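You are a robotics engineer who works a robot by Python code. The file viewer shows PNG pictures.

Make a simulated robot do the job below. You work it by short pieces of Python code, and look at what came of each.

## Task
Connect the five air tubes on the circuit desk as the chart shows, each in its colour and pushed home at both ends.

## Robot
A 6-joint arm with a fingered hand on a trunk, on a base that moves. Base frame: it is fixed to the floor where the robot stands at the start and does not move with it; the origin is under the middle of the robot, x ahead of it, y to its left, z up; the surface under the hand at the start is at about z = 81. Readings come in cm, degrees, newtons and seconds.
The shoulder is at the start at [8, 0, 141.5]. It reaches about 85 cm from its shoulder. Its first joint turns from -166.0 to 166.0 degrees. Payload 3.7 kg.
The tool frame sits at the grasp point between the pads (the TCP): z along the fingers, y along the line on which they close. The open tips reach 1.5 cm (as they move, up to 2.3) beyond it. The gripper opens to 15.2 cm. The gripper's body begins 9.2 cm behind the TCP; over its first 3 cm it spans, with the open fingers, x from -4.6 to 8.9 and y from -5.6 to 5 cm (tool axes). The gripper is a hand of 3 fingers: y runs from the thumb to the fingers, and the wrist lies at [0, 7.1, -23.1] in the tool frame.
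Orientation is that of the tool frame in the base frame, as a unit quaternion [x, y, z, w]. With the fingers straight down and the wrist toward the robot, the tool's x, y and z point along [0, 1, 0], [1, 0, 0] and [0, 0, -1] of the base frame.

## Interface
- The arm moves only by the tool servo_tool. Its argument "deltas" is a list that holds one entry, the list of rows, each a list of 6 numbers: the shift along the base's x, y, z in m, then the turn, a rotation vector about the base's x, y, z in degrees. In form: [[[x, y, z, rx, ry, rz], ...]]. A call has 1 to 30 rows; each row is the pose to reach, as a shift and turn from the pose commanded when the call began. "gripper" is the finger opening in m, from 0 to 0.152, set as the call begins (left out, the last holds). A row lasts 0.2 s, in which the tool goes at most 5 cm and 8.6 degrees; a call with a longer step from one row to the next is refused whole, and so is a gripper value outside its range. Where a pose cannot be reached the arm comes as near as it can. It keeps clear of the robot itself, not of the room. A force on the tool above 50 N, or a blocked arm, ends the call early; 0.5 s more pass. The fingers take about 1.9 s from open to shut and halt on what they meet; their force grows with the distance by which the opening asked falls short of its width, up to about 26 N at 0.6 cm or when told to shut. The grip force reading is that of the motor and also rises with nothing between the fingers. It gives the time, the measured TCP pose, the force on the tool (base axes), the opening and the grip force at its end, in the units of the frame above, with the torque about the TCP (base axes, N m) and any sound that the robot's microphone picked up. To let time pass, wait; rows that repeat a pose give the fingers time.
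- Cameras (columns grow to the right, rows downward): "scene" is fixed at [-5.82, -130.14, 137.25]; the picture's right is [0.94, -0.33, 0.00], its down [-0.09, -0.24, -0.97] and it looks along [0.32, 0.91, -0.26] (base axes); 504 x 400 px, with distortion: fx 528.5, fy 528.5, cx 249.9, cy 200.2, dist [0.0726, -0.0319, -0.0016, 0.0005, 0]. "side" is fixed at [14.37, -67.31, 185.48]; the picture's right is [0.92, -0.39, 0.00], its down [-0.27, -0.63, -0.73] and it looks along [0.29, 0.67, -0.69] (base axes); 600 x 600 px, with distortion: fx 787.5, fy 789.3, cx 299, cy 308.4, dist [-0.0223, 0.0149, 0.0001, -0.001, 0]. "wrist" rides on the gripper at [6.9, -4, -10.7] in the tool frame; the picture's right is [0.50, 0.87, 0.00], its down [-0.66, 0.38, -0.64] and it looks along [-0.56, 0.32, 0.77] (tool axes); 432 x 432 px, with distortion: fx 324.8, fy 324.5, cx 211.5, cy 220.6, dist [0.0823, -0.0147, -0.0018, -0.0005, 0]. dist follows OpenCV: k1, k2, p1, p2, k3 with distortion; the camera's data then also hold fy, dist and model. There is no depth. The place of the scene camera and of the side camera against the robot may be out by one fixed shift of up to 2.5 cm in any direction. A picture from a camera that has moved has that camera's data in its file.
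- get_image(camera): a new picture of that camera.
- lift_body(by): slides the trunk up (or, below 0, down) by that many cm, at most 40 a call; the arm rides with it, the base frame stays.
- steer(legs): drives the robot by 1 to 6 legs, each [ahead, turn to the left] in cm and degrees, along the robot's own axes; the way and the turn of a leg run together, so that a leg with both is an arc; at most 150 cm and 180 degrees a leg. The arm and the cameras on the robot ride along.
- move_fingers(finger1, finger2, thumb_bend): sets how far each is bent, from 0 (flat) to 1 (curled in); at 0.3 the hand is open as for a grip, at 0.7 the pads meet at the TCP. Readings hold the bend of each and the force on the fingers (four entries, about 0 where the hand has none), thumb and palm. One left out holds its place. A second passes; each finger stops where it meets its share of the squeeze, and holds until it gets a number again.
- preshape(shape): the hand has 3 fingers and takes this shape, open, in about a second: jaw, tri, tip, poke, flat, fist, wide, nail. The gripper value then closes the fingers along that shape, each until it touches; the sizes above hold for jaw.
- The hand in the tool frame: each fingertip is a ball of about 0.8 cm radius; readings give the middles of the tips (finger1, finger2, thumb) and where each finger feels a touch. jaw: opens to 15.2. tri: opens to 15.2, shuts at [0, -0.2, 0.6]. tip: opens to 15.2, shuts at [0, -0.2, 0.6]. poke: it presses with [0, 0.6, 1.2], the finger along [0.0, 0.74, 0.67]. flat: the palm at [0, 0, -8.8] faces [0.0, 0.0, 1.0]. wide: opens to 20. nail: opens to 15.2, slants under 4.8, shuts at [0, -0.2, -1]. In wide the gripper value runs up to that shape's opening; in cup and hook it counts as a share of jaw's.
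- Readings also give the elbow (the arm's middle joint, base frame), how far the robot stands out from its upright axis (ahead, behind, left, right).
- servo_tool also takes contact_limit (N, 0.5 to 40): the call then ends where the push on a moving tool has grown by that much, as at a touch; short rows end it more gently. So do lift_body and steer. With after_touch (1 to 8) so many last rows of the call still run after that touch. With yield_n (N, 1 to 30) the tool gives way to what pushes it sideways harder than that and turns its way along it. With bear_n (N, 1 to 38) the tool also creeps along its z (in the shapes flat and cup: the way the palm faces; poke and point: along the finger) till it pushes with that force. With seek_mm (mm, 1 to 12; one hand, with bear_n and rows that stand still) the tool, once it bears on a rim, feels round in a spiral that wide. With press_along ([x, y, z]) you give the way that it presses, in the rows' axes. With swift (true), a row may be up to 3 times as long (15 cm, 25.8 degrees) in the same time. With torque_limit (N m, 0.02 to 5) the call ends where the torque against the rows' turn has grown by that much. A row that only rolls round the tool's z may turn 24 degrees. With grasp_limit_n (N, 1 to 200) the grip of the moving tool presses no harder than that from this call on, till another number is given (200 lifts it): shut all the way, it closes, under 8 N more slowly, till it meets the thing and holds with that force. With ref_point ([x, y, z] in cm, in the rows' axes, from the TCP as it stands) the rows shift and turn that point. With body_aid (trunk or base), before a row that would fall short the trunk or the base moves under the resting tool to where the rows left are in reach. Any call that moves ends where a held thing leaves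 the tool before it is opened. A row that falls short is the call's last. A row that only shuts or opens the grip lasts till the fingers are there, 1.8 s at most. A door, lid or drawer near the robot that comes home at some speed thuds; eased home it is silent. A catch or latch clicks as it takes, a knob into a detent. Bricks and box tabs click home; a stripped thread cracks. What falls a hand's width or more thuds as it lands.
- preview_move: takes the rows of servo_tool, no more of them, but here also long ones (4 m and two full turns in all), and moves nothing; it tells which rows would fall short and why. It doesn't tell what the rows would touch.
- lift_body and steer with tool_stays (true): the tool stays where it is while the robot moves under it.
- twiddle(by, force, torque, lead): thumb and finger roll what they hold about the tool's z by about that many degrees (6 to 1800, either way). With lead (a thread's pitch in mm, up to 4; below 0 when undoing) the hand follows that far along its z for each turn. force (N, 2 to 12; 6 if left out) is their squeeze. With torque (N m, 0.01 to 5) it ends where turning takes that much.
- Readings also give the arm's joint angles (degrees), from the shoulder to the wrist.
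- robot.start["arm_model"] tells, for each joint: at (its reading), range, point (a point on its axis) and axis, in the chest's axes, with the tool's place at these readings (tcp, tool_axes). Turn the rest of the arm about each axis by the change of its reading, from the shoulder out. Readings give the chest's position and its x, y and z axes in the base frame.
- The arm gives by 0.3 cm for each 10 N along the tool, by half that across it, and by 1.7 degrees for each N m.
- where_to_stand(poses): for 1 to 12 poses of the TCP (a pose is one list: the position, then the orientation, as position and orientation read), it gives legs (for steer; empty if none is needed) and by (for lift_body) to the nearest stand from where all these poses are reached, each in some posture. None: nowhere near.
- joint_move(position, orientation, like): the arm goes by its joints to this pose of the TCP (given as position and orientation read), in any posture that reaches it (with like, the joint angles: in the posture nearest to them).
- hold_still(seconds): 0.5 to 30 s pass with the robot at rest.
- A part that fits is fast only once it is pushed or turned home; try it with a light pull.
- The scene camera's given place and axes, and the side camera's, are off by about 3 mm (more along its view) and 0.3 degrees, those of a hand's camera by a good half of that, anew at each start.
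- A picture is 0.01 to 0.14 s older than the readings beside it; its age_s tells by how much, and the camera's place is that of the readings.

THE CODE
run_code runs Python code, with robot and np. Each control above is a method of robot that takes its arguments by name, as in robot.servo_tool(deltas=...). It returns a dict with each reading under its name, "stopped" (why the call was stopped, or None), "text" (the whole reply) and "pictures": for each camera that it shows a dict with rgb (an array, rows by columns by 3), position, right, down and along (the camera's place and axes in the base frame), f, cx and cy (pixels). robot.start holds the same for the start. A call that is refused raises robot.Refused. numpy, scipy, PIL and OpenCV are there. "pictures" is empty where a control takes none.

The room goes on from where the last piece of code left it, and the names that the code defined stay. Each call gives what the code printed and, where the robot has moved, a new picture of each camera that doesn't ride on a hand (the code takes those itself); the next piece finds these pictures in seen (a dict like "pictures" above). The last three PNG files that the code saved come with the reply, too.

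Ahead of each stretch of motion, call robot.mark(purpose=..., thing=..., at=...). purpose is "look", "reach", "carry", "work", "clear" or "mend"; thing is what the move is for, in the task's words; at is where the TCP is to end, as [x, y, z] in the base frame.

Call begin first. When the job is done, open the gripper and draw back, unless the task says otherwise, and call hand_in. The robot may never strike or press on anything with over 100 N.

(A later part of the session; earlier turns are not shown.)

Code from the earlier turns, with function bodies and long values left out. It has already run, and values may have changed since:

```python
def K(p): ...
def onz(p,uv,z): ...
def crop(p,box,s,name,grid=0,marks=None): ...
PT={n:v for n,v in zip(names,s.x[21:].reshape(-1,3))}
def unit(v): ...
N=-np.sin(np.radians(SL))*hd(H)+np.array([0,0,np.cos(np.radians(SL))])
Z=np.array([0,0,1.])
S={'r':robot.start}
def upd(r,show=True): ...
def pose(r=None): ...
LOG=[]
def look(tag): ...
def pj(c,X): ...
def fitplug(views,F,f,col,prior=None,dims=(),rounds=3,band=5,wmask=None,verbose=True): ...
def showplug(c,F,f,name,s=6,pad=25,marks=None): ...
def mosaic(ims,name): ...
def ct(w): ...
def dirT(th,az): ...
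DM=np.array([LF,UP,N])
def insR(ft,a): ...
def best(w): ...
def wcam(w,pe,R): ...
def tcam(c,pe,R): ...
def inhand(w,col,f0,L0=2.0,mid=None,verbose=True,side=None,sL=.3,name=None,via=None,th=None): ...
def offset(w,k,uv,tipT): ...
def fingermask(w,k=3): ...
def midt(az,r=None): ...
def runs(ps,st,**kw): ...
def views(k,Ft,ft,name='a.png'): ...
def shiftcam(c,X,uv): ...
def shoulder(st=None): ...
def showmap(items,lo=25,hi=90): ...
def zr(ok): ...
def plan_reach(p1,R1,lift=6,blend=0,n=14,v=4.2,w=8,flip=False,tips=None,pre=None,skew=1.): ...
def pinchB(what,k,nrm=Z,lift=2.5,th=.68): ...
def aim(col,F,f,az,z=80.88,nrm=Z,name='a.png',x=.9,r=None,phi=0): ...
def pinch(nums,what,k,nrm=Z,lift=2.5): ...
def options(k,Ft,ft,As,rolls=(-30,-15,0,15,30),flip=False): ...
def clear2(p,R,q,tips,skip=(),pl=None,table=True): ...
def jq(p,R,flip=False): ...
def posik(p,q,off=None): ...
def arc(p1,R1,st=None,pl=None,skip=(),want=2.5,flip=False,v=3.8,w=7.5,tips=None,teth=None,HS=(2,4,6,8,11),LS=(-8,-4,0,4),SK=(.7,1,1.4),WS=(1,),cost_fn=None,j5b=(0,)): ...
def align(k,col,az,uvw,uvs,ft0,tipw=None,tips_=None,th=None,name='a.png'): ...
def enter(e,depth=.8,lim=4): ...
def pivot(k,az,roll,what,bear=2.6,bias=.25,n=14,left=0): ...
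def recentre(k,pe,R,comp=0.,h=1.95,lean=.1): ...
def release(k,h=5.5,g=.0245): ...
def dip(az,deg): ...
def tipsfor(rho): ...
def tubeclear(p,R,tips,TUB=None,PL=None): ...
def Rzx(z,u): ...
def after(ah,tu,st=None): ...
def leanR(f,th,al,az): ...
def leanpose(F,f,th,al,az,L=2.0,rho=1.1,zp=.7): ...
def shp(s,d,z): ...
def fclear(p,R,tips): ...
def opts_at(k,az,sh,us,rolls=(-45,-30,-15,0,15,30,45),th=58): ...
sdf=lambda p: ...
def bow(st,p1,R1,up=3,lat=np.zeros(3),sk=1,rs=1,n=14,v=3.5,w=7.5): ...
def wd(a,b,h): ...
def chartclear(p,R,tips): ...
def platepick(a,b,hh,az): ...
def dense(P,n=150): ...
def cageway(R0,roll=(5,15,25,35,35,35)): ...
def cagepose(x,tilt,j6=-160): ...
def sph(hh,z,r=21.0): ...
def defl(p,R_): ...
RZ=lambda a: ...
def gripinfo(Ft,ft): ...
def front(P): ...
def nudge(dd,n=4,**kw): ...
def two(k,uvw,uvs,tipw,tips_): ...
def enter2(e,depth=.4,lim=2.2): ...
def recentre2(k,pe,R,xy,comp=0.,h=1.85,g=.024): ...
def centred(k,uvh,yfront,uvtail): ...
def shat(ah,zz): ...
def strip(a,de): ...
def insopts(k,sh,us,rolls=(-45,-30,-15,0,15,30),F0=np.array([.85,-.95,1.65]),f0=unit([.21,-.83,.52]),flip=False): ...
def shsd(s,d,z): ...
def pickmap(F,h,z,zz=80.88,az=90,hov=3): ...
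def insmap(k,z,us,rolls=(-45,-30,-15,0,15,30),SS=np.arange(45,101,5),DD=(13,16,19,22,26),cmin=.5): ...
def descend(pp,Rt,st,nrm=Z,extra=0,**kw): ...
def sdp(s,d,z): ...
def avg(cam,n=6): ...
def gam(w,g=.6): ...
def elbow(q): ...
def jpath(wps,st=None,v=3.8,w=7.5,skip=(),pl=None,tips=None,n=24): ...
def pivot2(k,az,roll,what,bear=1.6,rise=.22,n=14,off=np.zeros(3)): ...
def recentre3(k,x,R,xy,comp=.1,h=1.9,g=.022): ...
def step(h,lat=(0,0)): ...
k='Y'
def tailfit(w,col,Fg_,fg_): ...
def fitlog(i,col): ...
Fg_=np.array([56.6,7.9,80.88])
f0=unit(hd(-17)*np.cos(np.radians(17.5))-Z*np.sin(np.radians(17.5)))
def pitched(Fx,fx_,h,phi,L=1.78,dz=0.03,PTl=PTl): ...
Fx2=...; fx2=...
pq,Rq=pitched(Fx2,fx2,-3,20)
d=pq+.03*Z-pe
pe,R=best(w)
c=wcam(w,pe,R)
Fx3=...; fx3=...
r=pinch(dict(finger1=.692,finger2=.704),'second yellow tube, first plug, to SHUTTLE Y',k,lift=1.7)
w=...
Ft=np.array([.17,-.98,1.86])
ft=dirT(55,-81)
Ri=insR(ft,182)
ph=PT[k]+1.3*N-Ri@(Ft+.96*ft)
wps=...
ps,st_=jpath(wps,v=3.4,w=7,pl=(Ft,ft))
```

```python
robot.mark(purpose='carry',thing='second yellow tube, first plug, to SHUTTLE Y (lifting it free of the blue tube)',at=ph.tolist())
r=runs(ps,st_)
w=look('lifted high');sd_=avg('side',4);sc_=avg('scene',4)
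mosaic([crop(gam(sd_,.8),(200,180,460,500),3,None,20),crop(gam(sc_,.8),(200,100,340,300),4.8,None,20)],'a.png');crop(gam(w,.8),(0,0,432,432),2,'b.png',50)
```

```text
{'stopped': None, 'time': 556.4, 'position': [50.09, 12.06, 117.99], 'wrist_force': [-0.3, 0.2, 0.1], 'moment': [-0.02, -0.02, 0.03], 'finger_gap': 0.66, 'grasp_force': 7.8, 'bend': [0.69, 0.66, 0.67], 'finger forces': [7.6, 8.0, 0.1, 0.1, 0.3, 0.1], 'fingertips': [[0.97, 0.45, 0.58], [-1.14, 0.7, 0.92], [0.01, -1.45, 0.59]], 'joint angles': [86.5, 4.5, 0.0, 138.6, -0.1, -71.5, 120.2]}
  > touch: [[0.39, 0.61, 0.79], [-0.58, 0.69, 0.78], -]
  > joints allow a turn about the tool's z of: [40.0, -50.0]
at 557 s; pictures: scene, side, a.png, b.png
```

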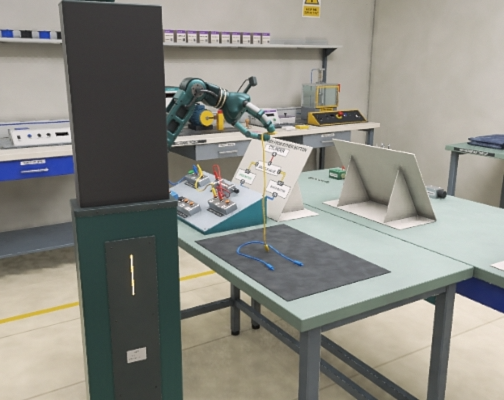

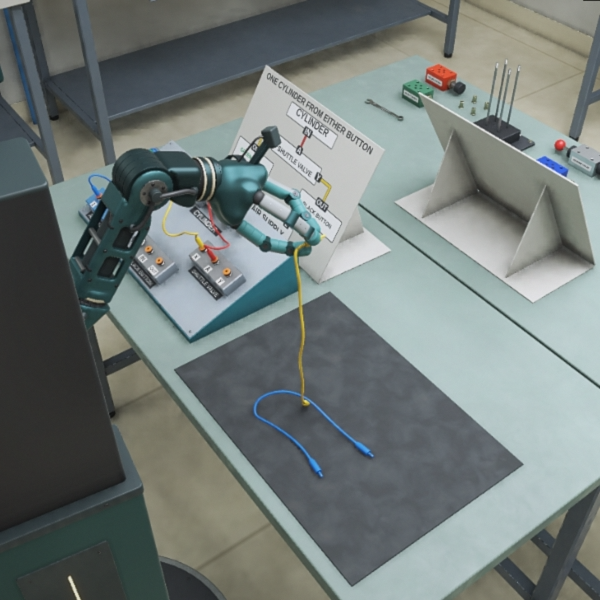

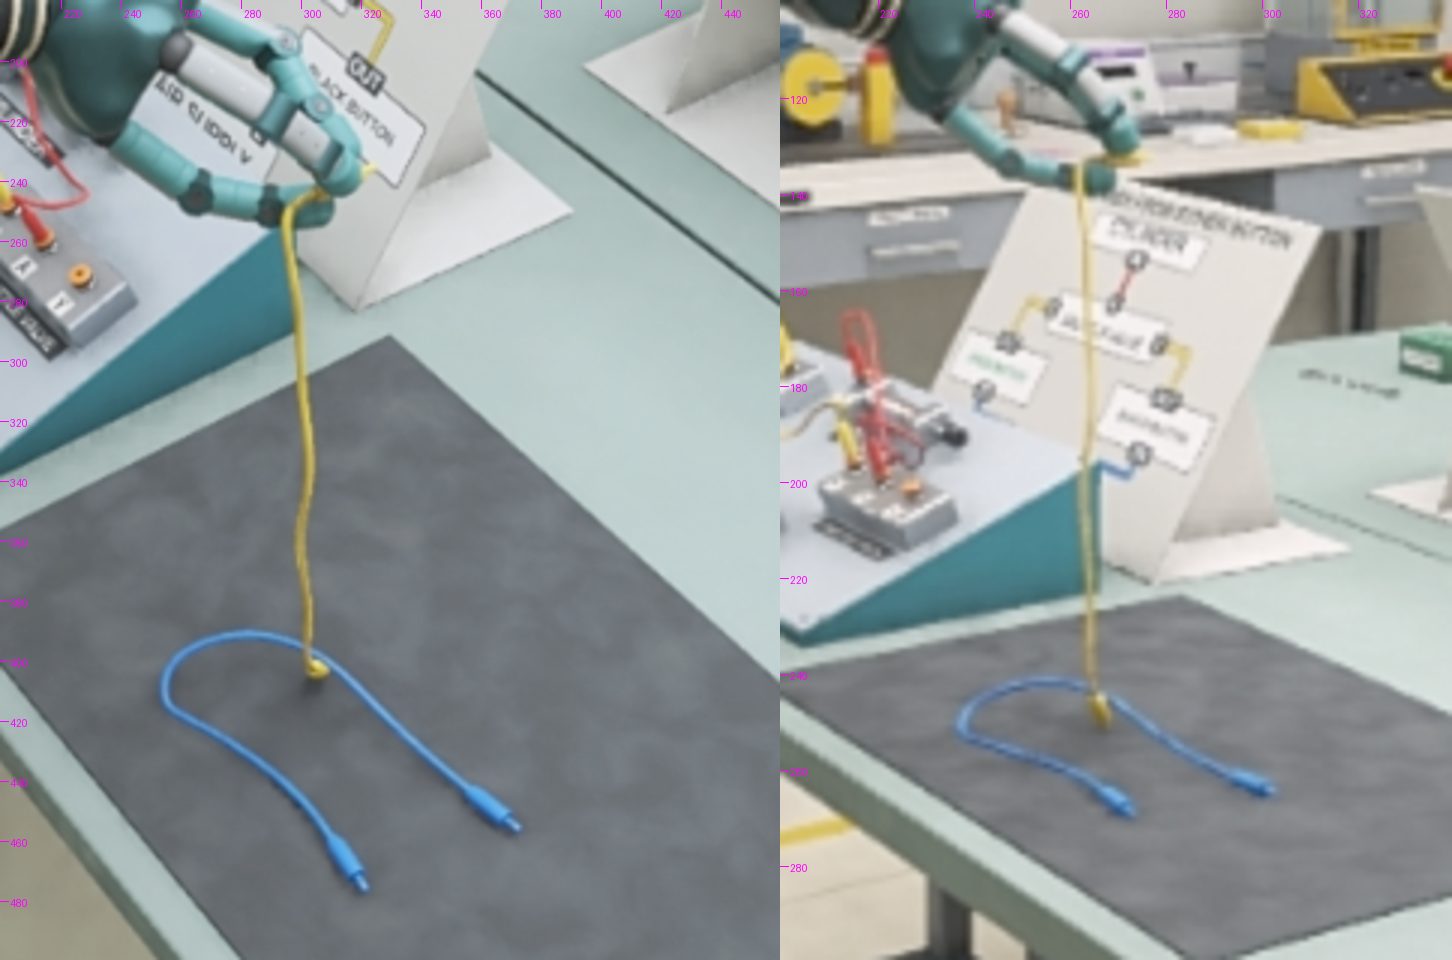

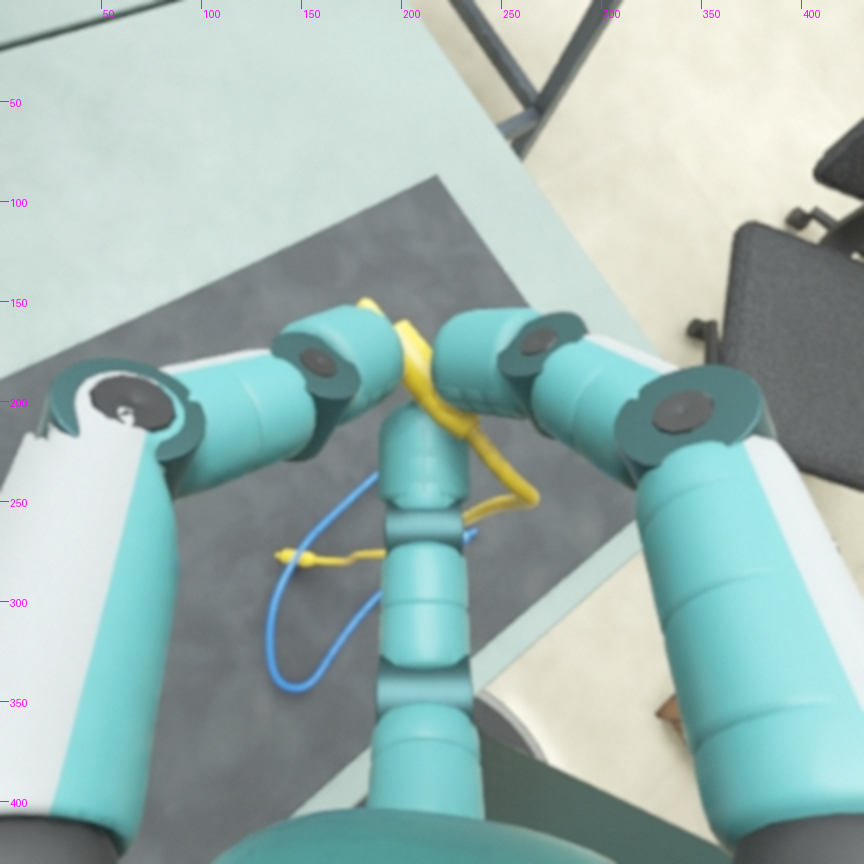

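```python
Ri=insR(ft,188);ph=PT[k]+1.4*N-Ri@(Ft+.96*ft);qb=jq(ph,Ri);print(ph,qb.round())
wps=[(np.array([52,14,122.]),(-1,-80,112)),(np.array([52,19,122.3]),(-4,-82,100)),(np.array([50.5,24.5,117.5]),(-9,-81,84)),(np.array([48.5,31,109.]),(-16,-77,64)),(np.array([45.3,37.5,100.]),(-24,-71,42)),(ph,qb[3:])]
ps,st_=jpath(wps,v=2.4,w=6.5,pl=(Ft,ft),skip=[k],n=40)
for p,R_ in ps[::2]: print(p.round(),'hang',(p+R_@(Ft-5*ft)).round(),'tail',(-R_@ft).round(2),jq(p,R_).round())
print(np.round(onz(sd_,(285,390),80.6),1),np.round(onz(sd_,(305,397),80.6),1),np.round(onz(sd_,(258,400),80.6),1))
```

```text
[44.17 40.64 93.23] [ 47.  -2.  91. -26. -62.  28.]
[(29.6, 'table'), (29.2, 'table'), (29.0, 'table'), (28.9, 'table'), (28.9, 'table'), (28.8, 'table'), (28.9, 'table'), (28.9, 'table'), (29.0, 'table'), (29.1, 'table'), (29.0, 'archA'), (27.7, 'archA'), (26.3, 'archA'), (24.9, 'archA'), (23.6, 'archA'), (22.2, 'archA'), (21.0, 'archA'), (19.7, 'archA'), (18.5, 'archA'), (17.3, 'archA'), (16.1, 'archA'), (15.0, 'archA'), (14.0, 'archA'), (13.0, 'archA'), (12.0, 'archA'), (11.1, 'archA'), (10.3, 'archA'), (9.6, 'archA'), (9.0, 'archA'), (8.4, 'archA'), (7.7, 'archA'), (7.0, 'archA'), (6.3, 'archA'), (5.7, 'archA'), (4.7, 'archA'), (3.7, 'archA'), (2.7, 'archA'), (2.0, 'archA'), (1.5, 'archA'), (1.5, 'archA')]
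rows 25 worst 0.0 maxstep 5.0 min [ 47.  -3.  91. -26. -82.  28.] max [ 86.  12. 139.  -0. -62. 120.] end [ 47.  -2.  91. -26. -62.  28.]
[ 50.  12. 119.] hang [ 48.  11. 118.] tail [-0.95 -0.29  0.09] [ 86.   6. 139.  -0. -74. 119.]
[ 52.  14. 122.] hang [ 49.  12. 122.] tail [-0.93 -0.35  0.12] [ 83.  11. 139.  -1. -80. 112.]
[ 52.  18. 123.] hang [ 50.  16. 123.] tail [-0.87 -0.44  0.2 ] [ 77.  12. 138.  -3. -82. 103.]
[ 52.  21. 121.] hang [ 49.  19. 122.] tail [-0.81 -0.5   0.3 ] [ 71.   9. 136.  -6. -82.  94.]
[ 51.  24. 118.] hang [ 49.  21. 120.] tail [-0.74 -0.52  0.43] [ 67.   6. 133.  -8. -81.  86.]
[ 50.  26. 115.] hang [ 49.  24. 117.] tail [-0.66 -0.51  0.55] [ 63.   3. 129. -11. -80.  78.]
[ 49.  29. 112.] hang [ 48.  27. 114.] tail [-0.58 -0.48  0.66] [ 59.   1. 124. -13. -79.  71.]
[ 48.  31. 109.] hang [ 48.  29. 111.] tail [-0.51 -0.43  0.75] [ 56.  -0. 119. -16. -77.  64.]
[ 47.  33. 106.] hang [ 47.  32. 109.] tail [-0.45 -0.35  0.82] [ 52.  -2. 114. -19. -75.  56.]
[ 46.  36. 103.] hang [ 46.  35. 106.] tail [-0.41 -0.27  0.87] [ 49.  -3. 109. -22. -73.  49.]
[ 45.  38. 100.] hang [ 45.  37. 103.] tail [-0.37 -0.19  0.91] [ 47.  -3. 103. -24. -71.  41.]
[44. 40. 96.] hang [44. 40. 99.] tail [-0.34 -0.11  0.93] [ 47.  -3.  95. -25. -66.  33.]
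[44. 41. 93.] hang [44. 41. 96.] tail [-0.33 -0.08  0.94] [ 47.  -2.  91. -26. -62.  28.]
[48.2 16.7 80.6] [50.8 13.8 80.6] [43.  16.5 80.6]
at 557 s; pictures: none, as the robot has not moved
```

```python
robot.mark(purpose='carry',thing='second yellow tube, first plug, to SHUTTLE Y',at=ph.tolist())
r=runs(ps,st_)
w,c,sd_,sc_=views(k,Ft,ft);crop(gam(w,.8),(0,0,432,432),2.3,'b.png',50)
```

```text
{'stopped': None, 'time': 561.9, 'position': [44.14, 40.49, 93.22], 'wrist_force': [0.5, -0.5, -0.5], 'moment': [-0.03, 0.01, 0.0], 'finger_gap': 0.53, 'grasp_force': 7.8, 'bend': [0.7, 0.65, 0.67], 'finger forces': [7.7, 8.0, 0.1, 0.0, 0.1, 0.0], 'fingertips': [[0.82, 0.44, 0.59], [-1.27, 0.72, 0.94], [0.01, -1.45, 0.59]], 'joint angles': [47.1, -1.8, 0.0, 90.3, -25.6, -62.1, 27.3]}
  > touch: [[0.3, 0.66, 0.73], [-0.7, 0.79, 0.95], -]
  > joints allow a turn about the tool's z of: [140.0, -180.0]
tip-port (a,b,h) [-0.12 -0.12  1.37] dir [-0. -0. -1.]
[[180.9, 150.6], [194.5, 166.7], [164.7, 126.1]]
[[223.2, 267.1], [221.4, 264.1], [225.9, 270.7]]
[[225.4, 197.5], [224.6, 195.1], [226.7, 200.6]]
at 562 s; pictures: scene, side, a.png, b.png
```

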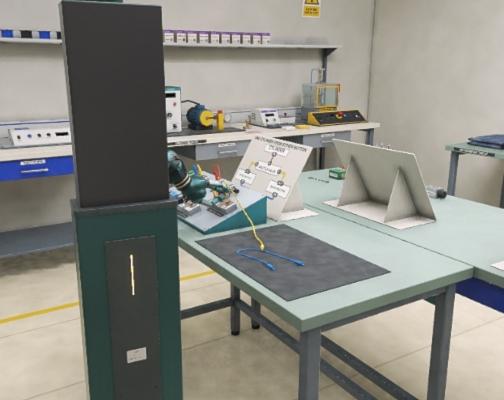

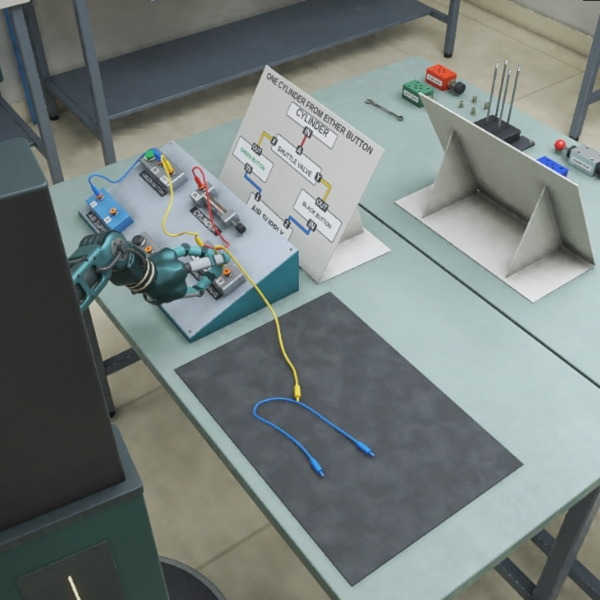

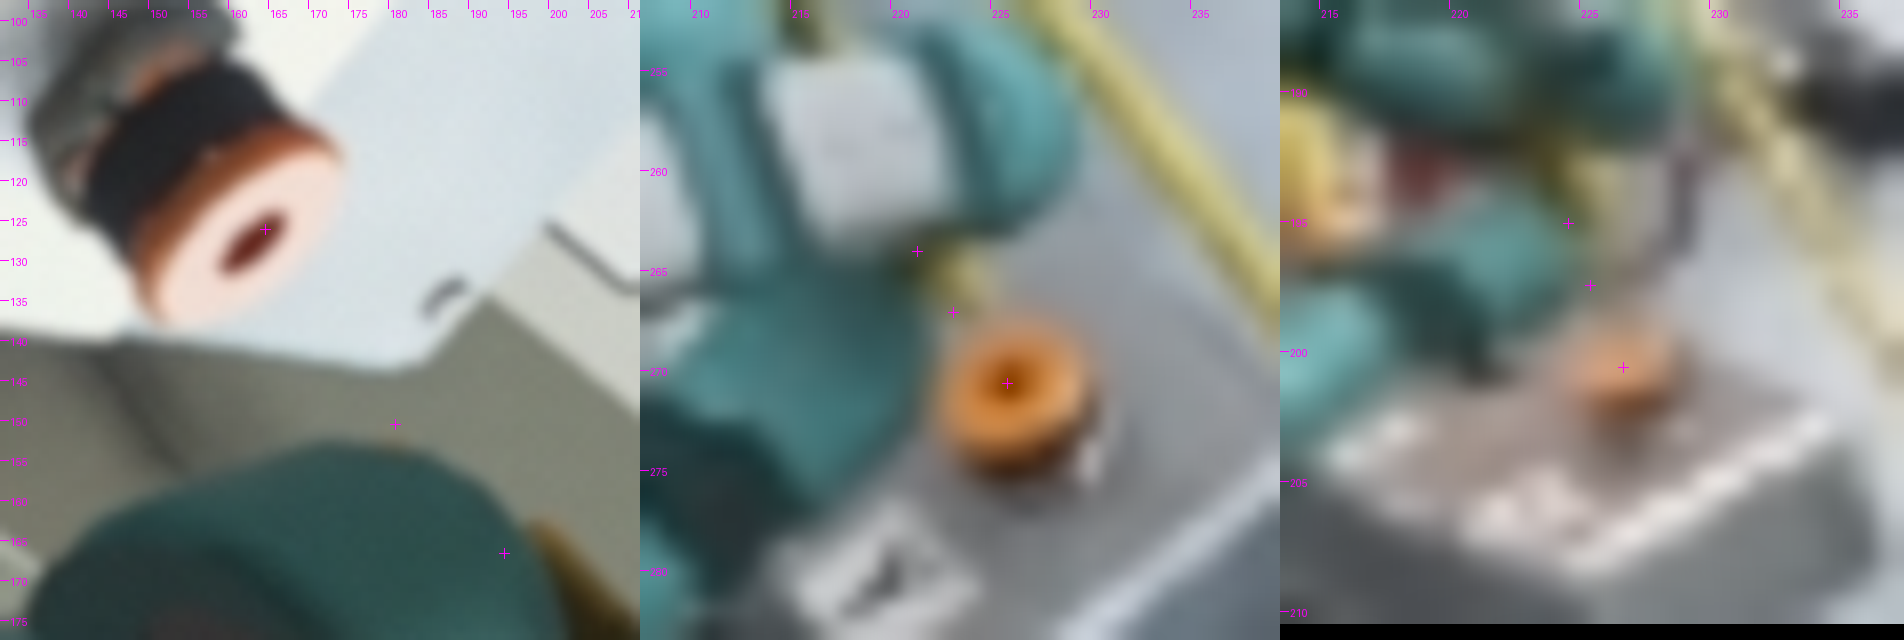

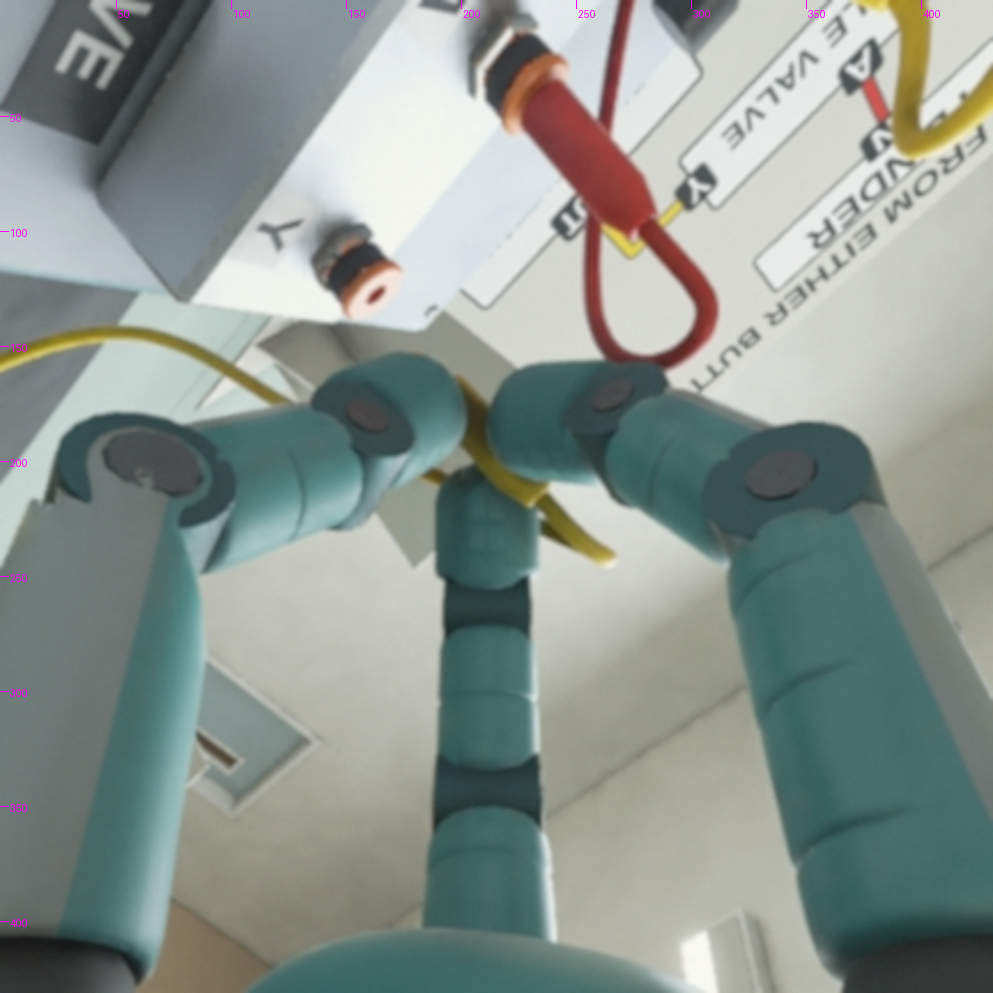

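```python
sd_=avg('side',16);sc_=avg('scene',24);w=LOG[-1]
e0,x,R=offset(w,k,(163.2,127.9),Ft+.96*ft)
s2=shiftcam(sd_,PT[k],(225.9,270.5));c2=shiftcam(sc_,PT[k],(226.7,200.4))
m=midt(90);print(m)
def pr(F,f):
    d=m-F;e=d-(d@f)*f;return np.r_[np.tile(e/.12,20),(-d@f-1.96)/.1]
V=[ct(w),tcam(s2,x,R)];Mk=[fingermask(w,4),fingermask(s2,1)]
F1,f1=fitplug(V,Ft+[-.2,0,0],ft,'y',pr,wmask=Mk,verbose=False,band=4)
print(F1,f1,'th %.1f az %.1f'%(np.degrees(np.arccos(f1[2])),np.degrees(np.arctan2(f1[1],f1[0]))),'tip-port',(x+R@(F1+.96*f1)-PT[k])@DM.T,(R@f1)@DM.T)
mosaic([showplug(V[0],F1,f1,None,6,15),showplug(V[1],F1,f1,None,24,6),showplug(tcam(c2,x,R),F1,f1,None,30,5)],'a.png')
mosaic([crop(gam(sd_,.8),(216,259,232,275),50,None,1),crop(gam(sc_,.8),(219,190,233,204),57,None,1)],'b.png')
```

```text
tip-port [-0.02 -0.09  1.36] (readings only [-0.12 -0.12  1.37] )
[-0.2   0.73  0.84]
[-0.59 -0.35  2.54] [-0.16 -0.5   0.85] th 31.9 az -107.1 tip-port [-0.68  1.41  1.69] [-0.17  0.45 -0.88]
at 562 s; pictures: a.png, b.png
```

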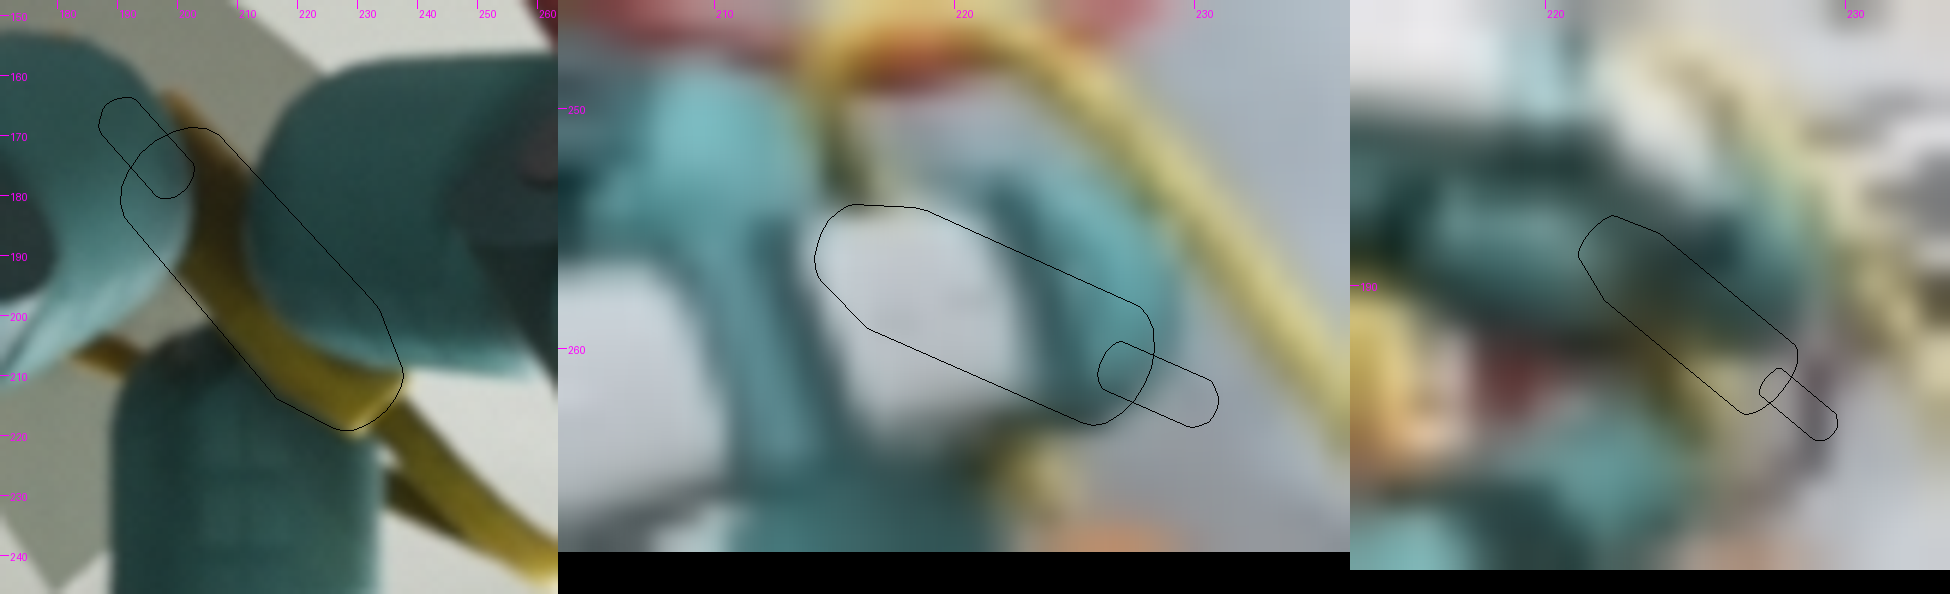

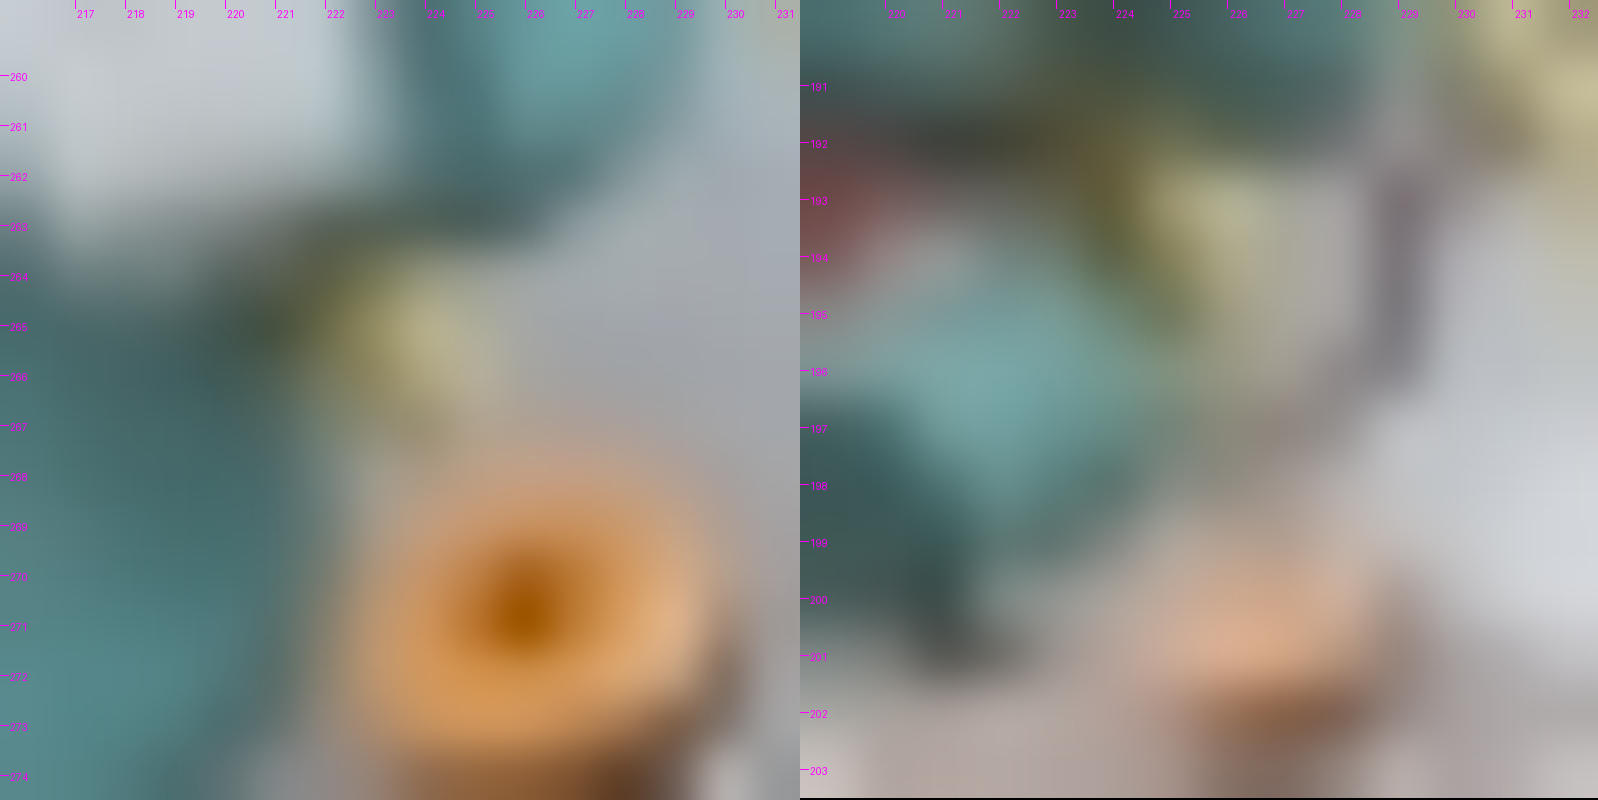

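```python
tipT=Ft+.96*ft
for ts in ((224.3,267.5),(224.0,267.2)):
    e,e0=two(k,(163.2,127.9),(225.9,270.5),(178.4,154.5),ts)
    X=PT[k]+e@DM;print('tool',R.T@(X-x),'scene',pj(c2,X))
cw=wcam(w,x,R);print(unit(PT[k]-cw['position'])@DM.T,unit(PT[k]-sd_['position'])@DM.T,unit(PT[k]-sc_['position'])@DM.T)
# plug axis through the pinch and that nose
tN=R.T@(PT[k]+e@DM-x);fN=unit(tN-np.array([-.22,.62,.76]));print(fN,np.linalg.norm(tN-np.array([-.22,.62,.76]))-.96,(R@fN)@DM.T)
FN=tN-.96*fN
mosaic([showplug(ct(w),FN,fN,None,6,15),showplug(tcam(s2,x,R),FN,fN,None,24,6),showplug(tcam(c2,x,R),FN,fN,None,30,5)],'a.png')
```

```text
tip-port [-0.02 -0.09  1.36] (readings only [-0.12 -0.12  1.37] )
two-view [-0.28  0.01  1.34] [-0.42 -0.01 -0.18 -0.86]
tool [ 0.02 -1.78  2.47] scene [[225.95 197.27]]
tip-port [-0.02 -0.09  1.36] (readings only [-0.12 -0.12  1.37] )
two-view [-0.25 -0.03  1.37] [-0.14 -0.   -0.06 -0.29]
tool [ 0.05 -1.77  2.43] scene [[225.82 197.25]]
[-0.28  0.87 -0.4 ] [ 0.67  0.13 -0.74] [ 0.84  0.36 -0.41]
[ 0.09 -0.82  0.57] 1.9694092723221241 [-0.04 -0.   -1.  ]
at 562 s; pictures: a.png
```

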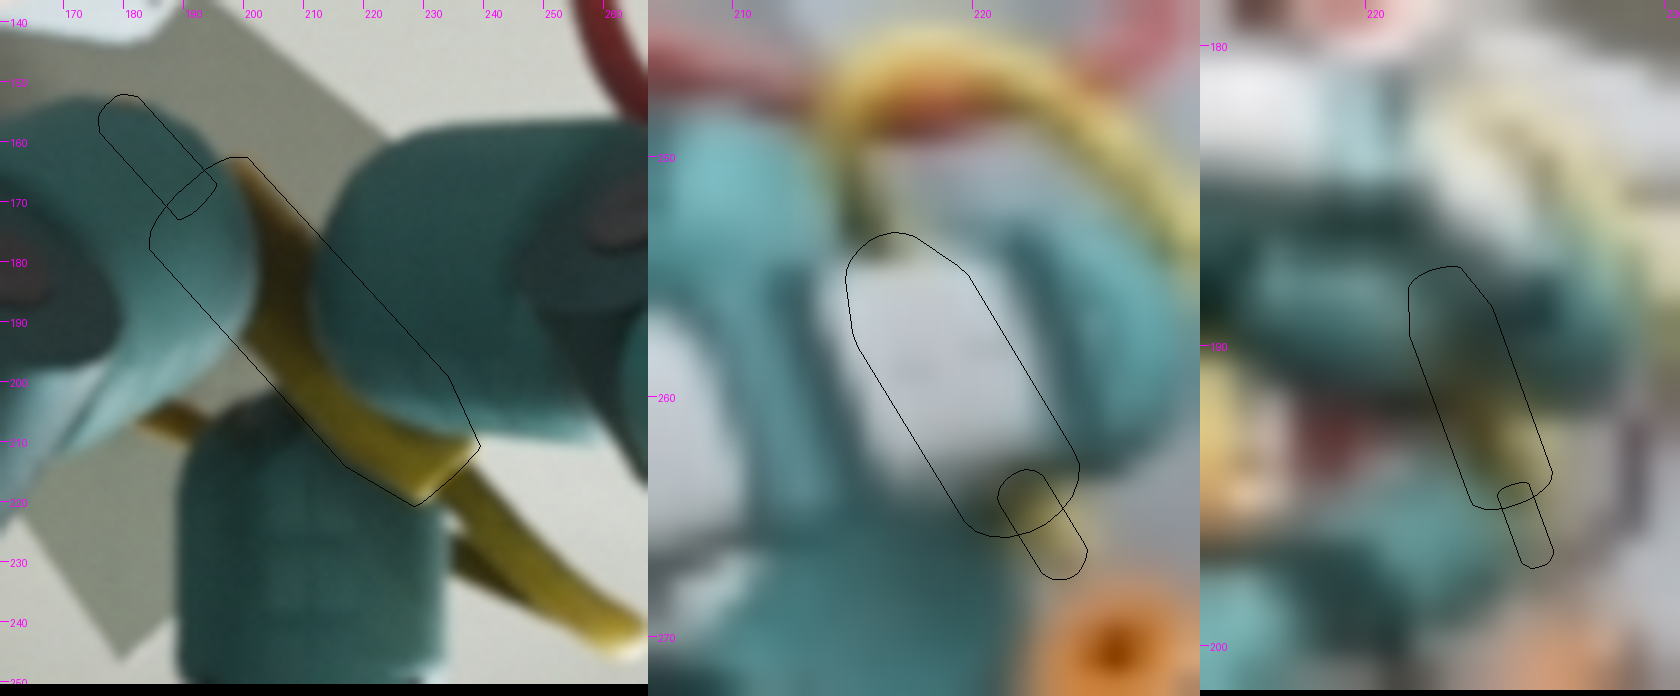

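```python
Ft,ft=FN,fN;tipT=Ft+.96*ft
robot.mark(purpose='carry',thing='yellow plug into SHUTTLE Y',at=(pose()[0]+np.array([.26,.01,-1.7])@DM).tolist())
r=nudge([.26,.01,-.88])
w,c,sd_,sc_=views(k,Ft,ft);sd_=avg('side',16);sc_=avg('scene',16)
mosaic([crop(gam(w,.6),(155,125,210,180),12,None,5,marks=pj(ct(w),tipT)),crop(gam(sd_,.8),(217,261,232,276),44,None,1),crop(gam(sc_,.8),(220,192,233,205),50,None,1)],'b.png')
```

```text
{'stopped': None, 'time': 563.1, 'position': [44.45, 41.02, 92.44], 'wrist_force': [0.2, 0.5, -0.4], 'moment': [0.02, 0.02, -0.01], 'finger_gap': 0.53, 'grasp_force': 8.2, 'bend': [0.7, 0.65, 0.67], 'finger forces': [7.8, 7.8, 0.1, 0.0, 0.1, 0.1], 'fingertips': [[0.82, 0.44, 0.59], [-1.27, 0.72, 0.94], [0.01, -1.45, 0.59]], 'joint angles': [47.1, -0.8, 0.0, 87.7, -25.9, -60.8, 28.2]}
  > touch: [[0.26, 0.68, 0.75], [-0.68, 0.81, 0.88], -]
  > joints allow a turn about the tool's z of: [140.0, -180.0]
tip-port (a,b,h) [0.03 0.12 0.54] dir [-0.04 -0.   -1.  ]
[[178.3, 154.5], [192.2, 169.9], [169.1, 146.0]]
[[225.3, 268.5], [223.4, 265.4], [225.9, 270.7]]
[[226.5, 199.1], [225.6, 196.7], [226.7, 200.6]]
at 563 s; pictures: scene, side, a.png, b.png
```

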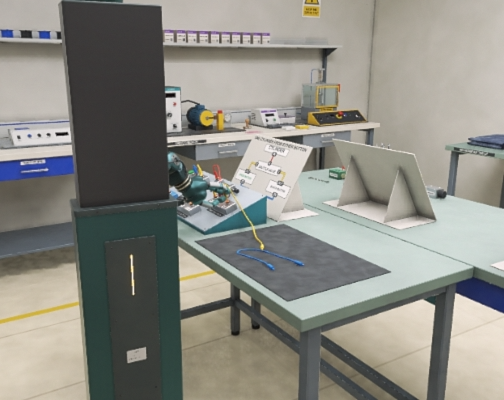

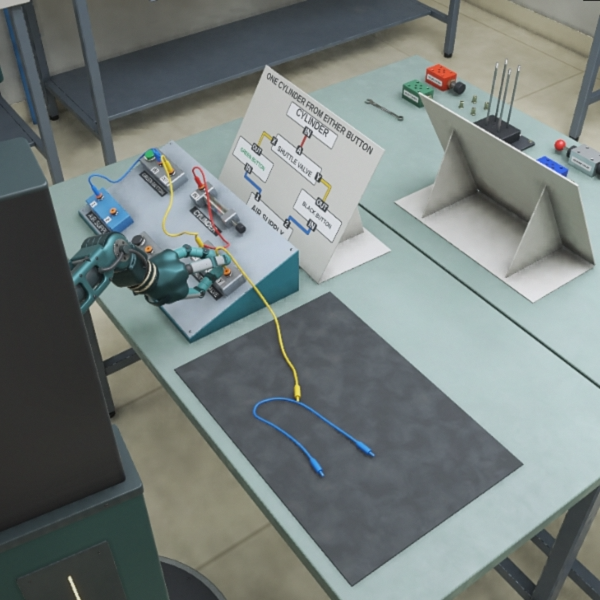

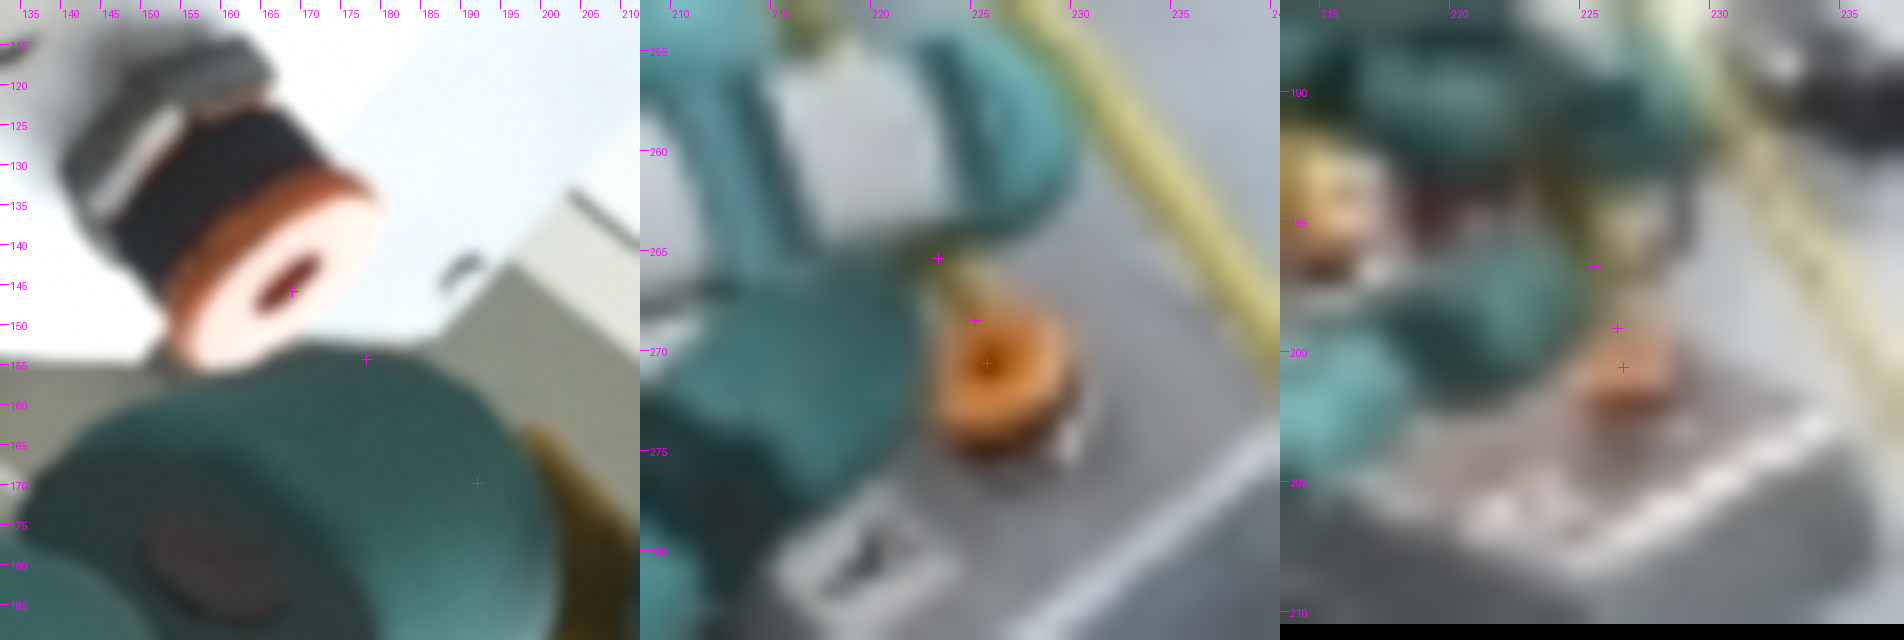

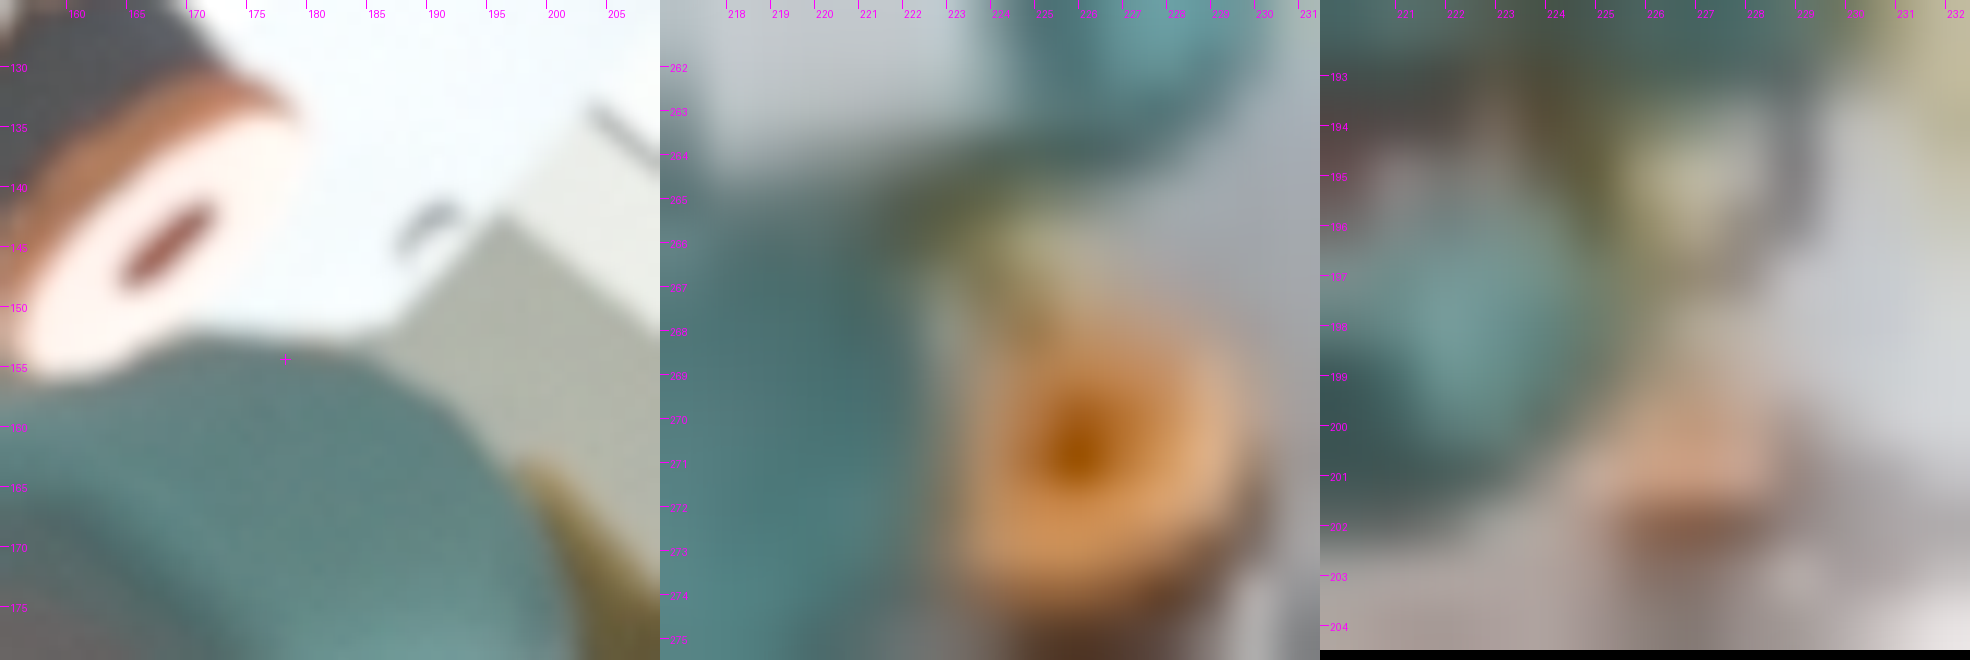

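```python
for ts in ((225.2,268.5),(225.0,268.4)):
    e,e0=two(k,(168.4,145.0),(225.9,270.5),(178.3,154.6),ts)
```

```text
tip-port [0.02 0.14 0.58] (readings only [0.03 0.12 0.54] )
two-view [0.02 0.1  0.59] [-0.23 -0.01 -0.1  -0.48]
tip-port [0.02 0.14 0.58] (readings only [0.03 0.12 0.54] )
two-view [0.04 0.07 0.61] [-0.12 -0.   -0.05 -0.26]
at 563 s; pictures: none, as the robot has not moved
```

```python
def enter(dd):
    L=[(.7,.12),(1,.35),(1,.65),(1,.9),(1,1),(1,1),(1,1)]
    r=upd(robot.servo_tool(deltas=[[[*((np.array([dd[0]*a,dd[1]*a,dd[2]*b])@DM)/100).tolist(),0,0,0] for a,b in L]]))
    f=np.array(r['mean force'])@DM.T;print('force',f);return f
f=enter([-.03,-.08,-.84])
w,c,sd_,sc_=views(k,Ft,ft)
mosaic([crop(gam(w,.6),(155,130,245,230),9,None,5,marks=pj(ct(w),tipT))],'b.png')
```

```text
{'stopped': None, 'time': 564.6, 'position': [44.63, 40.93, 91.72], 'wrist_force': [-1.7, -0.7, 1.9], 'moment': [0.01, -0.01, 0.04], 'finger_gap': 0.5, 'grasp_force': 8.0, 'bend': [0.7, 0.65, 0.67], 'finger forces': [7.5, 7.7, 0.0, 0.0, 0.1, 0.1], 'fingertips': [[0.83, 0.51, 0.53], [-1.33, 0.7, 1.0], [0.01, -1.45, 0.59]], 'joint angles': [47.2, -0.3, 0.0, 85.4, -26.4, -59.0, 29.0]}
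  > mean force: [-0.69, -0.03, 2.36]
  > touch: [[0.28, 0.56, 0.63], [-0.71, 0.75, 0.88], -]
  > joints allow a turn about the tool's z of: [140.0, -180.0]
force [0.13 0.17 2.45]
tip-port (a,b,h) [-0.01  0.05 -0.22] dir [-0.04 -0.   -1.  ]
[[178.3, 154.5], [192.2, 169.9], [180.9, 158.0]]
[[226.5, 271.2], [224.6, 268.1], [225.9, 270.7]]
[[227.0, 201.1], [226.1, 198.7], [226.7, 200.6]]
at 565 s; pictures: scene, side, a.png, b.png
```

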